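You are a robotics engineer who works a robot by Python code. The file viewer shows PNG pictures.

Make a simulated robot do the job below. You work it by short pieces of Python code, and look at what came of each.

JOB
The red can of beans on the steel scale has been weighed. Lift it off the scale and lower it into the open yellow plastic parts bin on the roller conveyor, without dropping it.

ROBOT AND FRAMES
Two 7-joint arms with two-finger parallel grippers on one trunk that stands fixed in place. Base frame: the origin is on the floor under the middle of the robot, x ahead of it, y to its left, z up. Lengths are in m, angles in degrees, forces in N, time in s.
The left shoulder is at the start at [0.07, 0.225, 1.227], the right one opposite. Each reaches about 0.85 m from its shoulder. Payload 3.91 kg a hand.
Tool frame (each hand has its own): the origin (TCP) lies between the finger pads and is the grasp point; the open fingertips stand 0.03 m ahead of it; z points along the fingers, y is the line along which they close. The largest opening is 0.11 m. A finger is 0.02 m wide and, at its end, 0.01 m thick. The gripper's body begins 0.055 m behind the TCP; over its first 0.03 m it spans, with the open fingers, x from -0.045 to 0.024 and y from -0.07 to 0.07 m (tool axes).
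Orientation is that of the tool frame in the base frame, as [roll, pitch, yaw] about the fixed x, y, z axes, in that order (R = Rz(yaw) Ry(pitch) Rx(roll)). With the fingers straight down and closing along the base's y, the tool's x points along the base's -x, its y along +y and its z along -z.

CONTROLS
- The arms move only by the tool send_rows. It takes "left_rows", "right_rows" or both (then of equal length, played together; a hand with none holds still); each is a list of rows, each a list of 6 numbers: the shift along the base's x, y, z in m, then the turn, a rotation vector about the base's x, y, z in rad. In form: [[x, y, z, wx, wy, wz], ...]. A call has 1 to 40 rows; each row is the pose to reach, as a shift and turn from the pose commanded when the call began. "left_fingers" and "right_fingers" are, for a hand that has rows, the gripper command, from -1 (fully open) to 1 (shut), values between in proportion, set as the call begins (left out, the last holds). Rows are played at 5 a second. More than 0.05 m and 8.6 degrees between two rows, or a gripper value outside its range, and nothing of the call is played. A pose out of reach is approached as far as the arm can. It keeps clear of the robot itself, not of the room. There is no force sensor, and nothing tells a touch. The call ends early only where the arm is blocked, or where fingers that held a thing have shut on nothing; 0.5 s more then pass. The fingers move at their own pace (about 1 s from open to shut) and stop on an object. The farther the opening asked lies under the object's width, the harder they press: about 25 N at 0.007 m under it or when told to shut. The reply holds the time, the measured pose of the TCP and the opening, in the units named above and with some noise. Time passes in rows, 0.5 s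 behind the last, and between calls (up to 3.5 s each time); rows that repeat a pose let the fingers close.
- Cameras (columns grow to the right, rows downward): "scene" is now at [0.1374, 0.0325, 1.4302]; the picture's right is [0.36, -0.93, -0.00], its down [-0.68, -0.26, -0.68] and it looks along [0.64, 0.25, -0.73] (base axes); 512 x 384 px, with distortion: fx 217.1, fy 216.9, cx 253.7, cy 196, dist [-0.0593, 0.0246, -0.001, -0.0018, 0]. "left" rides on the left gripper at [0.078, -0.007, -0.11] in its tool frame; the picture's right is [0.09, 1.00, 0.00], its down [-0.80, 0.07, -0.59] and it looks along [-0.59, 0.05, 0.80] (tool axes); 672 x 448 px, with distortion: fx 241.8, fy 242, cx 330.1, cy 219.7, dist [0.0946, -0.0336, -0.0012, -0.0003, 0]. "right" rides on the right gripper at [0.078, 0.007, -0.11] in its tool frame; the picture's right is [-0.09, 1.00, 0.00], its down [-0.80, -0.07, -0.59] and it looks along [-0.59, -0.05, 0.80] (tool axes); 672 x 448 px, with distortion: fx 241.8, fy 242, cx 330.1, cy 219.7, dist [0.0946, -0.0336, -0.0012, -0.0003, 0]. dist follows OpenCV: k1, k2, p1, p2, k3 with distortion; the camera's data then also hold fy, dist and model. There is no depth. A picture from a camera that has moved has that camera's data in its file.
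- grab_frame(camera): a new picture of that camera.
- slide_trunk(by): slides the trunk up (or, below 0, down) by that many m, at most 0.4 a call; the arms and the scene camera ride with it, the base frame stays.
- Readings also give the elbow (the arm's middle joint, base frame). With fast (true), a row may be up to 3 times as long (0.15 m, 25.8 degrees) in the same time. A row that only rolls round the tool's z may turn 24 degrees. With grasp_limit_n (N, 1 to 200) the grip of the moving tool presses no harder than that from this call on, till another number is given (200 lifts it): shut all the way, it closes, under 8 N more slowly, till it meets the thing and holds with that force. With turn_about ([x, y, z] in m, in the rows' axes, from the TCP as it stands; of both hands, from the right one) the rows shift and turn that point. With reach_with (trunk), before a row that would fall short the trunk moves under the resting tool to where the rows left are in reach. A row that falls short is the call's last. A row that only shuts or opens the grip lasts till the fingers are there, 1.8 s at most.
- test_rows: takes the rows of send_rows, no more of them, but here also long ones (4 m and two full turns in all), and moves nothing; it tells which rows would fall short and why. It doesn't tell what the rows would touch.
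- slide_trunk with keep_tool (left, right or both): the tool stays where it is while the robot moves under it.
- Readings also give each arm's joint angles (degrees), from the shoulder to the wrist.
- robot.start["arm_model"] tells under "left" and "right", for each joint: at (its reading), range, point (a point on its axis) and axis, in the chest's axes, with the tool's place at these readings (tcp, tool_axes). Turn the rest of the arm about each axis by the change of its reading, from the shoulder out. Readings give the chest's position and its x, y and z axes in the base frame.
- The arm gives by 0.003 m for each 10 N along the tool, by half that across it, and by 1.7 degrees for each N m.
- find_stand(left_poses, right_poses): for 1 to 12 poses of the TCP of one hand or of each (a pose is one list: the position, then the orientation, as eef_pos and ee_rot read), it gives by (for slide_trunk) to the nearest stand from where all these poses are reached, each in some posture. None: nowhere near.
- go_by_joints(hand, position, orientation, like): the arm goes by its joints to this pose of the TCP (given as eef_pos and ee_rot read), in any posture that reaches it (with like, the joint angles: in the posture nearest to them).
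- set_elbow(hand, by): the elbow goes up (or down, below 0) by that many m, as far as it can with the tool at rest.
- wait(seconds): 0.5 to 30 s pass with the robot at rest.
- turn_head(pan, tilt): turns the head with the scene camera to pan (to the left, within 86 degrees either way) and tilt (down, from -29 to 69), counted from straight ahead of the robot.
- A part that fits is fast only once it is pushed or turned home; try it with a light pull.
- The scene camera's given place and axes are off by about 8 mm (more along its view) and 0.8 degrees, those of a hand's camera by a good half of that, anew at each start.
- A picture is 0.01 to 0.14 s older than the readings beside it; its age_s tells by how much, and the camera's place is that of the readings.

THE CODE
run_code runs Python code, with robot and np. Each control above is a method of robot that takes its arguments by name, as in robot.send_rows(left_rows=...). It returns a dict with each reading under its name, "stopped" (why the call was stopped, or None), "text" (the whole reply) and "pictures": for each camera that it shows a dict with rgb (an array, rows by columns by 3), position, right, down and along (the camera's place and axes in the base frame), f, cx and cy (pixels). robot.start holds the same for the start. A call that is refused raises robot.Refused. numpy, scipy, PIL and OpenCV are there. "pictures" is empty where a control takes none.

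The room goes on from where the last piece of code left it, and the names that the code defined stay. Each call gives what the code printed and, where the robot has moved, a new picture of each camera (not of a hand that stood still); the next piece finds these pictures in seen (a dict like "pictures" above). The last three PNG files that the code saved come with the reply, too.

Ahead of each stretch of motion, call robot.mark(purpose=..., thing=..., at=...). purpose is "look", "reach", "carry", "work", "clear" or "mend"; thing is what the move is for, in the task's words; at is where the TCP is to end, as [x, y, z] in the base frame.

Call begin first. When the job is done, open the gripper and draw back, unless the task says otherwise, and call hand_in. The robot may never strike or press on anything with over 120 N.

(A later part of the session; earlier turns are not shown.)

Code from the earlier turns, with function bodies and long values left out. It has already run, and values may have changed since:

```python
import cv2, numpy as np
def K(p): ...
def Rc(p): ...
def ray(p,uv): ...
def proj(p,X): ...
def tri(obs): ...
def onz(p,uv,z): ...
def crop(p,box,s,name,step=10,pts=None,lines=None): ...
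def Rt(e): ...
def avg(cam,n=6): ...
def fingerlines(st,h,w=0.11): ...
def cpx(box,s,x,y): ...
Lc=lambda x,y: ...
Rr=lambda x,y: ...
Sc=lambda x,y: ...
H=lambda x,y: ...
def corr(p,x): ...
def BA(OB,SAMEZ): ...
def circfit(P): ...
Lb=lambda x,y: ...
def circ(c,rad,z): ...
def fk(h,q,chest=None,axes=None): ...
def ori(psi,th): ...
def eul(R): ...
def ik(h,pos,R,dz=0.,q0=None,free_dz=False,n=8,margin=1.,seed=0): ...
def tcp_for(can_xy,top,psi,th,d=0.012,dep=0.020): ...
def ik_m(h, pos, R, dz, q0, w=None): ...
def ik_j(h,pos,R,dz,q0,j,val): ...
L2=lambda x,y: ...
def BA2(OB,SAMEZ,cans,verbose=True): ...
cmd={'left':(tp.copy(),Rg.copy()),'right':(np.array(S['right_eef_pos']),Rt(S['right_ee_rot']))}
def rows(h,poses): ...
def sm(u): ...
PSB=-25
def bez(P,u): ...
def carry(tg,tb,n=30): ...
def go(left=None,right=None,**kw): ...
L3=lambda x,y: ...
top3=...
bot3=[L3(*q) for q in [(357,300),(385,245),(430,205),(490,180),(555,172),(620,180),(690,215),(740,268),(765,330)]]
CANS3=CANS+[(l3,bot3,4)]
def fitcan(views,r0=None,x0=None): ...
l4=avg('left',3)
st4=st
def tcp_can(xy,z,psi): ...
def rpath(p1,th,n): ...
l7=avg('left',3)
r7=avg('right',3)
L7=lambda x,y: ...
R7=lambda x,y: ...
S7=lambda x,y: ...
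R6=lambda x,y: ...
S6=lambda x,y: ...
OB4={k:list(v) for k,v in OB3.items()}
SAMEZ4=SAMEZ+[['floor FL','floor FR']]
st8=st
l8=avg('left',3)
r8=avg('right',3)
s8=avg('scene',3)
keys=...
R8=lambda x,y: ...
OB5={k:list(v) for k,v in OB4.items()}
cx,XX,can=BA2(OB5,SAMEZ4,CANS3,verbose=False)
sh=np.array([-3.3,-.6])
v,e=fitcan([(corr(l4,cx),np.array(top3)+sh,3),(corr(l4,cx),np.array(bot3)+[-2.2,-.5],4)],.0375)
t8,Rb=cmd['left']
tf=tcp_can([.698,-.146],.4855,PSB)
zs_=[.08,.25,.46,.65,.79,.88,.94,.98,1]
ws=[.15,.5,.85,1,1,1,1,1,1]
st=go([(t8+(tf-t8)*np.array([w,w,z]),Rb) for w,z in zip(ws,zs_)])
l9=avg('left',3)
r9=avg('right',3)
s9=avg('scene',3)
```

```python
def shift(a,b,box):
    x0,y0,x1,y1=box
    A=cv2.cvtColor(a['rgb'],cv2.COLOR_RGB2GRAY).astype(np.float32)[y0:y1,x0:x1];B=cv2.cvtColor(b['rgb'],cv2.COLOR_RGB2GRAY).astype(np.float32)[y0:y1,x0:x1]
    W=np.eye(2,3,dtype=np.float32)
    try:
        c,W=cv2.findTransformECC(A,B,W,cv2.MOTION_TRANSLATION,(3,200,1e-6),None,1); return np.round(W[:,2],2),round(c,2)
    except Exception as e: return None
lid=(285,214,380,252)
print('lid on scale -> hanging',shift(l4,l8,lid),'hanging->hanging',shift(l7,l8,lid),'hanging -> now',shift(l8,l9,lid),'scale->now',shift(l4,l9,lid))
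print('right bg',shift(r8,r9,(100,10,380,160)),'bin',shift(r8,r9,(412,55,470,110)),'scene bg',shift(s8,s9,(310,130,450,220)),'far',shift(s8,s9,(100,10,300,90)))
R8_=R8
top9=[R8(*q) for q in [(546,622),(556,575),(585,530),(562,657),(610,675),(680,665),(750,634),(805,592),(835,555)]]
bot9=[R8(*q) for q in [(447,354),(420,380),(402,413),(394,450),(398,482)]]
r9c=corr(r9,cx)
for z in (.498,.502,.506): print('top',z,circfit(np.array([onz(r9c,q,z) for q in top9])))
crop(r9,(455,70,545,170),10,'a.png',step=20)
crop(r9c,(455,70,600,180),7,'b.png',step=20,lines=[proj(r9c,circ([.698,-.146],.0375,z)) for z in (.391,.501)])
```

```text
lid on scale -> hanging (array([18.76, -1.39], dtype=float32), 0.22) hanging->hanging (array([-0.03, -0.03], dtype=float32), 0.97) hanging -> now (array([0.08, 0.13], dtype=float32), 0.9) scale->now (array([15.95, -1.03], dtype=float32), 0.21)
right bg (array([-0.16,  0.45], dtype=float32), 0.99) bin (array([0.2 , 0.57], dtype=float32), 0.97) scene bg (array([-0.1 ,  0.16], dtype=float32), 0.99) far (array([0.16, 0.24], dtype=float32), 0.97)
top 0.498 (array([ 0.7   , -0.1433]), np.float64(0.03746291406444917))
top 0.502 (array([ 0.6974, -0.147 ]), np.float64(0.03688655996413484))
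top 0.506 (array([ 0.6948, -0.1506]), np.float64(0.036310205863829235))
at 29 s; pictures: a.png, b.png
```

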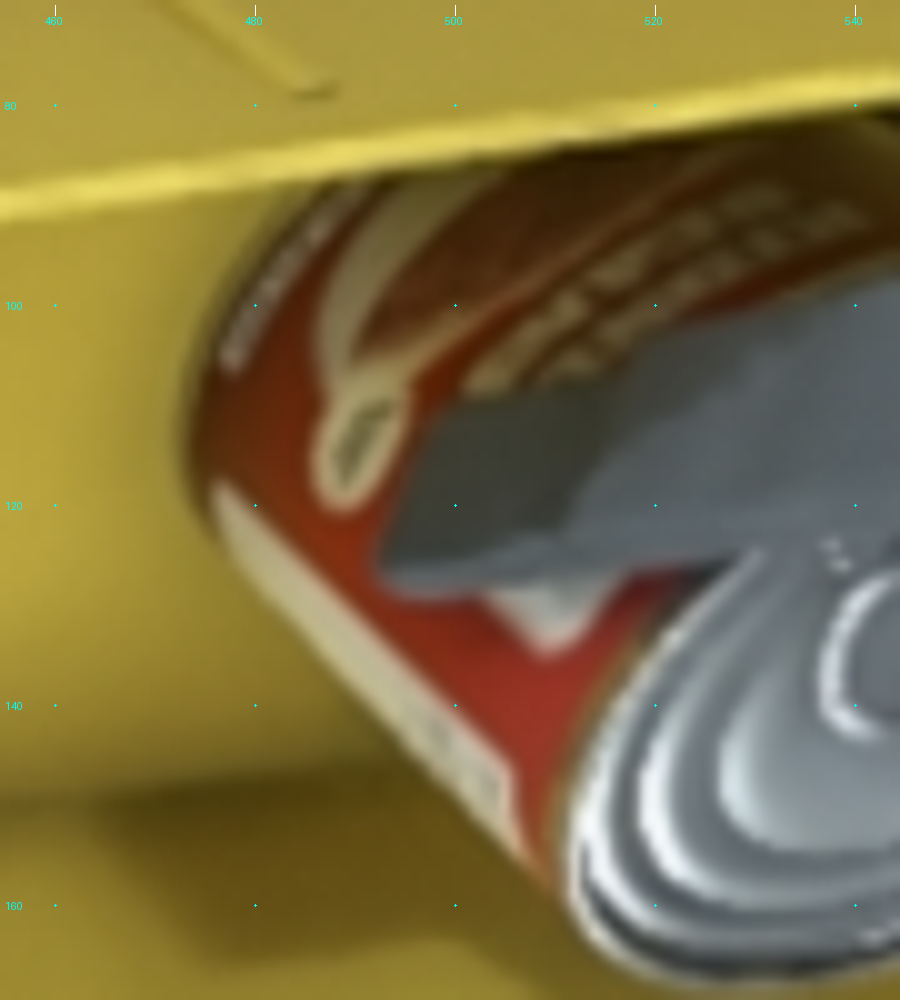

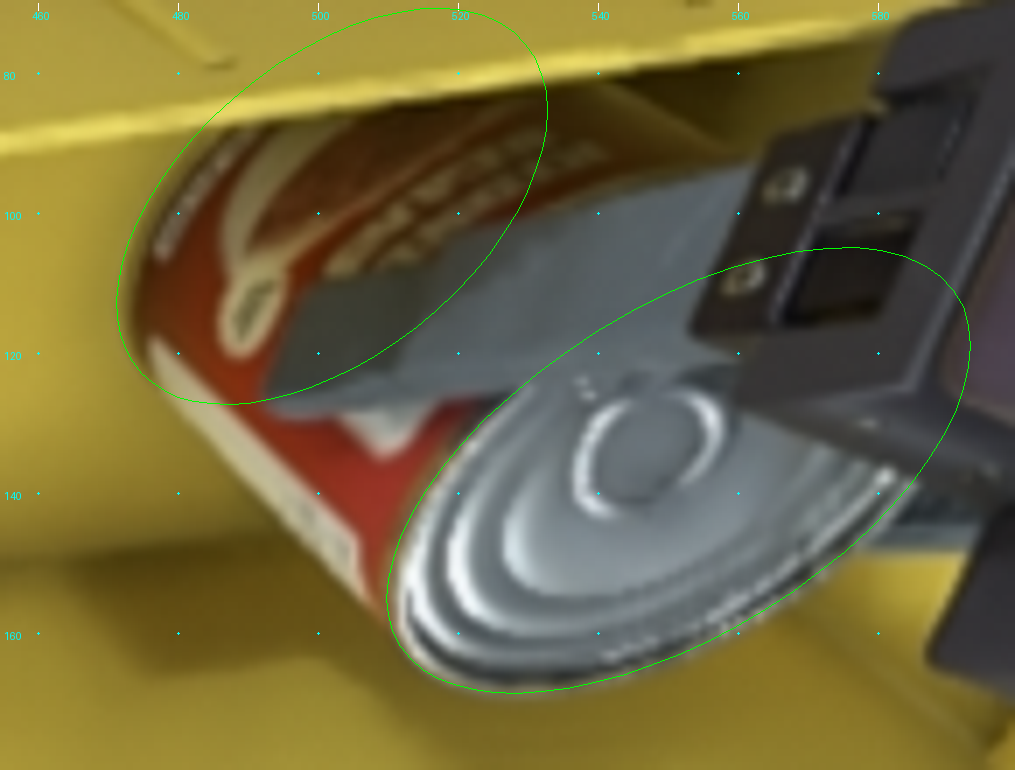

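```python
te=tf+np.array([-.075,.05,.17])
up=[tf+[0,0,.012],tf+[0,0,.035],tf+[-.002,.001,.063],tf+[-.008,.005,.092],tf+[-.022,.014,.12],tf+[-.042,.028,.143],tf+[-.06,.04,.159],tf+[-.071,.047,.167],te]
P=[(p,Rb) for p in up]
t=robot.test_rows(left_rows=rows('left',P))['text']; print(t)
if 'every row is in reach' in t:
    robot.mark(purpose="clear",thing="red can of beans",at=[float(v) for v in te])
    st=go([(tf,Rb)],left_fingers=-0.64)
    if st['left_grip_width']>0.084:
        st=go(P,left_fingers=-1)
    r10=avg('right',3); r10['cam']='right'
    crop(r10,(375,0,672,280),4,'b.png',step=20)
```

```text
every row is in reach
stopped: None
clock: 29.7
left_eef_pos: [0.6905, -0.1421, 0.4837]
left_ee_rot: [179.8, 33.1, 155.0]
left_grip_width: 0.0897
left_joint angles: [86.9, -16.3, -88.3, 28.8, -56.4, -14.1, 104.9]
left_elbow: [0.3511, 0.1241, 0.7169]
right_eef_pos: [0.6335, -0.3898, 0.6539]
right_ee_rot: [-179.8, 9.7, -180.0]
right_grip_width: 0.1098
right_joint angles: [129.8, 29.1, -144.8, 54.0, -73.6, 43.1, 108.4]
right_elbow: [0.2876, -0.3613, 0.8928]
left joints allow a turn about the tool's z of: [140.0, -130.0]
trunk travel left (down, up): [-0.227, 0.713]
chest position: [0.0039, -0.0022, 0.7335]
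chest axes: [[1.0, 0.0, -0.0053], [0.0, 1.0, 0.002], [0.0053, -0.002, 1.0]]
head pan, tilt: [-14.0, 44.0]
stopped: None
clock: 32.6
left_eef_pos: [0.6158, -0.0915, 0.6529]
left_ee_rot: [179.9, 33.0, 154.9]
left_grip_width: 0.1102
left_joint angles: [106.0, 2.9, -83.9, 66.4, -76.8, -9.2, 128.6]
left_elbow: [0.3587, 0.2212, 0.8162]
right_eef_pos: [0.6335, -0.3897, 0.6538]
right_ee_rot: [-179.8, 9.7, -180.0]
right_grip_width: 0.1098
right_joint angles: [129.8, 28.9, -144.9, 53.7, -73.8, 43.3, 108.2]
right_elbow: [0.2864, -0.3583, 0.8897]
left joints allow a turn about the tool's z of: [300.0, -50.0]
trunk travel left (down, up): [-0.227, 0.713]
chest position: [0.0045, -0.0006, 0.7302]
chest axes: [[1.0, 0.0, -0.0051], [0.0, 1.0, 0.0016], [0.0051, -0.0016, 1.0]]
head pan, tilt: [-14.0, 44.0]
right [0. 0. 0.] [0. 0. 0.]
at 33 s; pictures: scene, left, b.png
```

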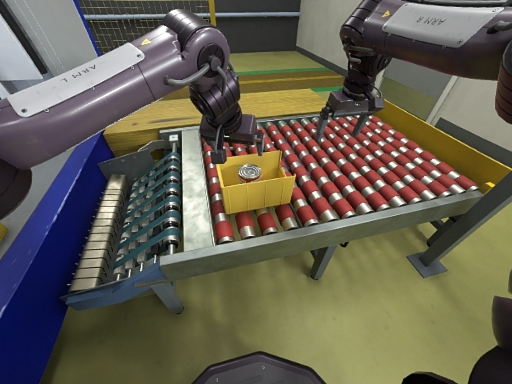

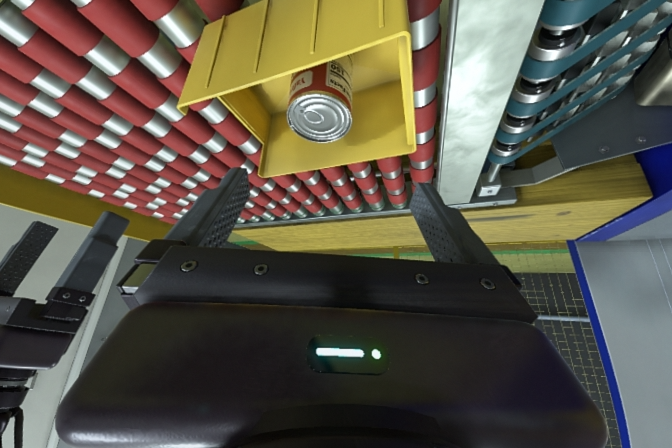

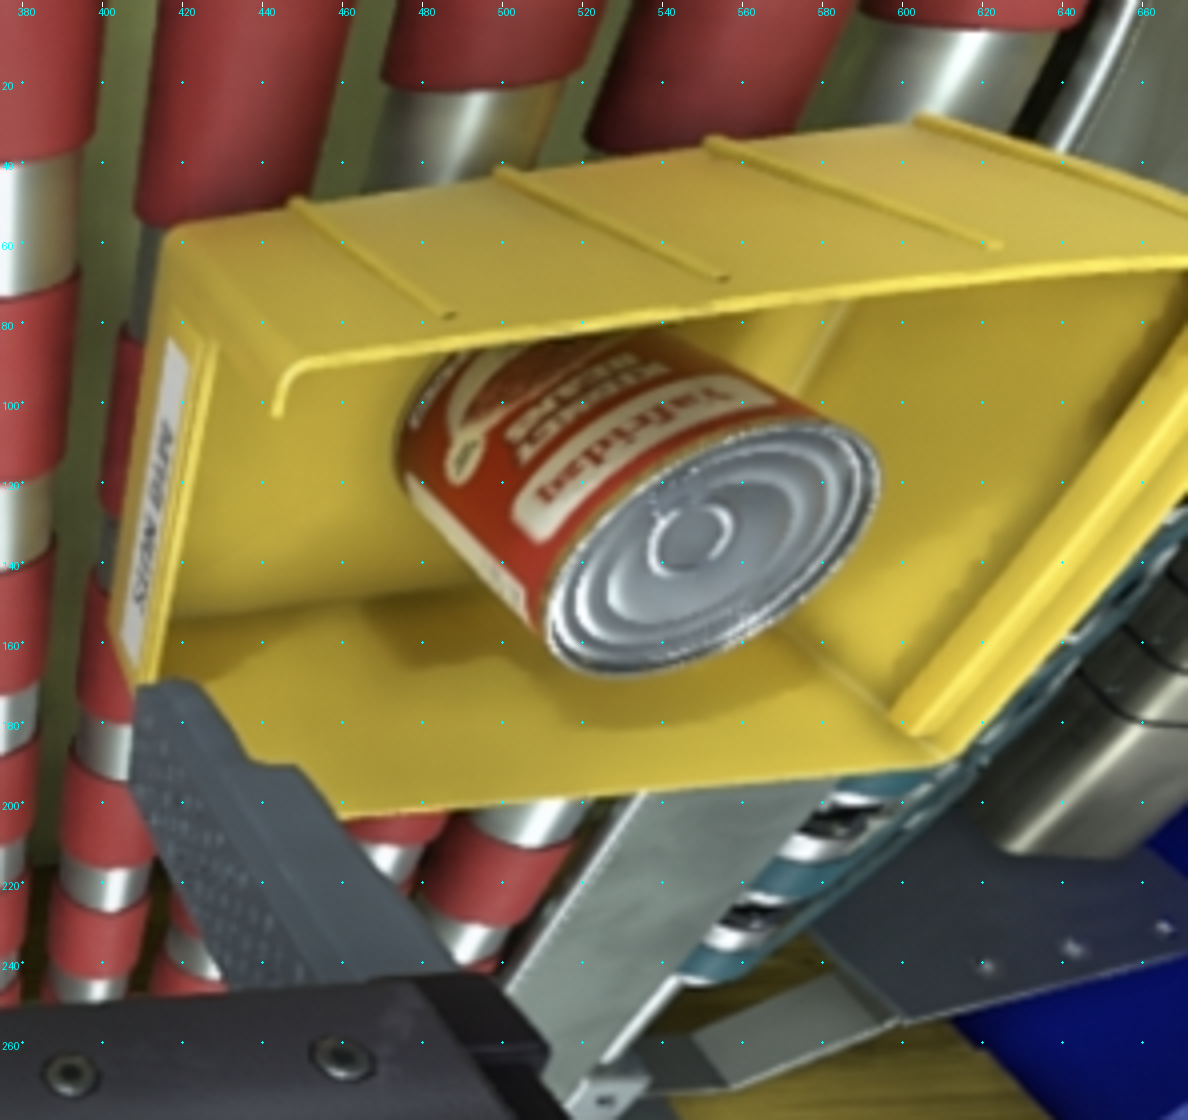

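Request:
hand_in()

```text
Handed in.
```

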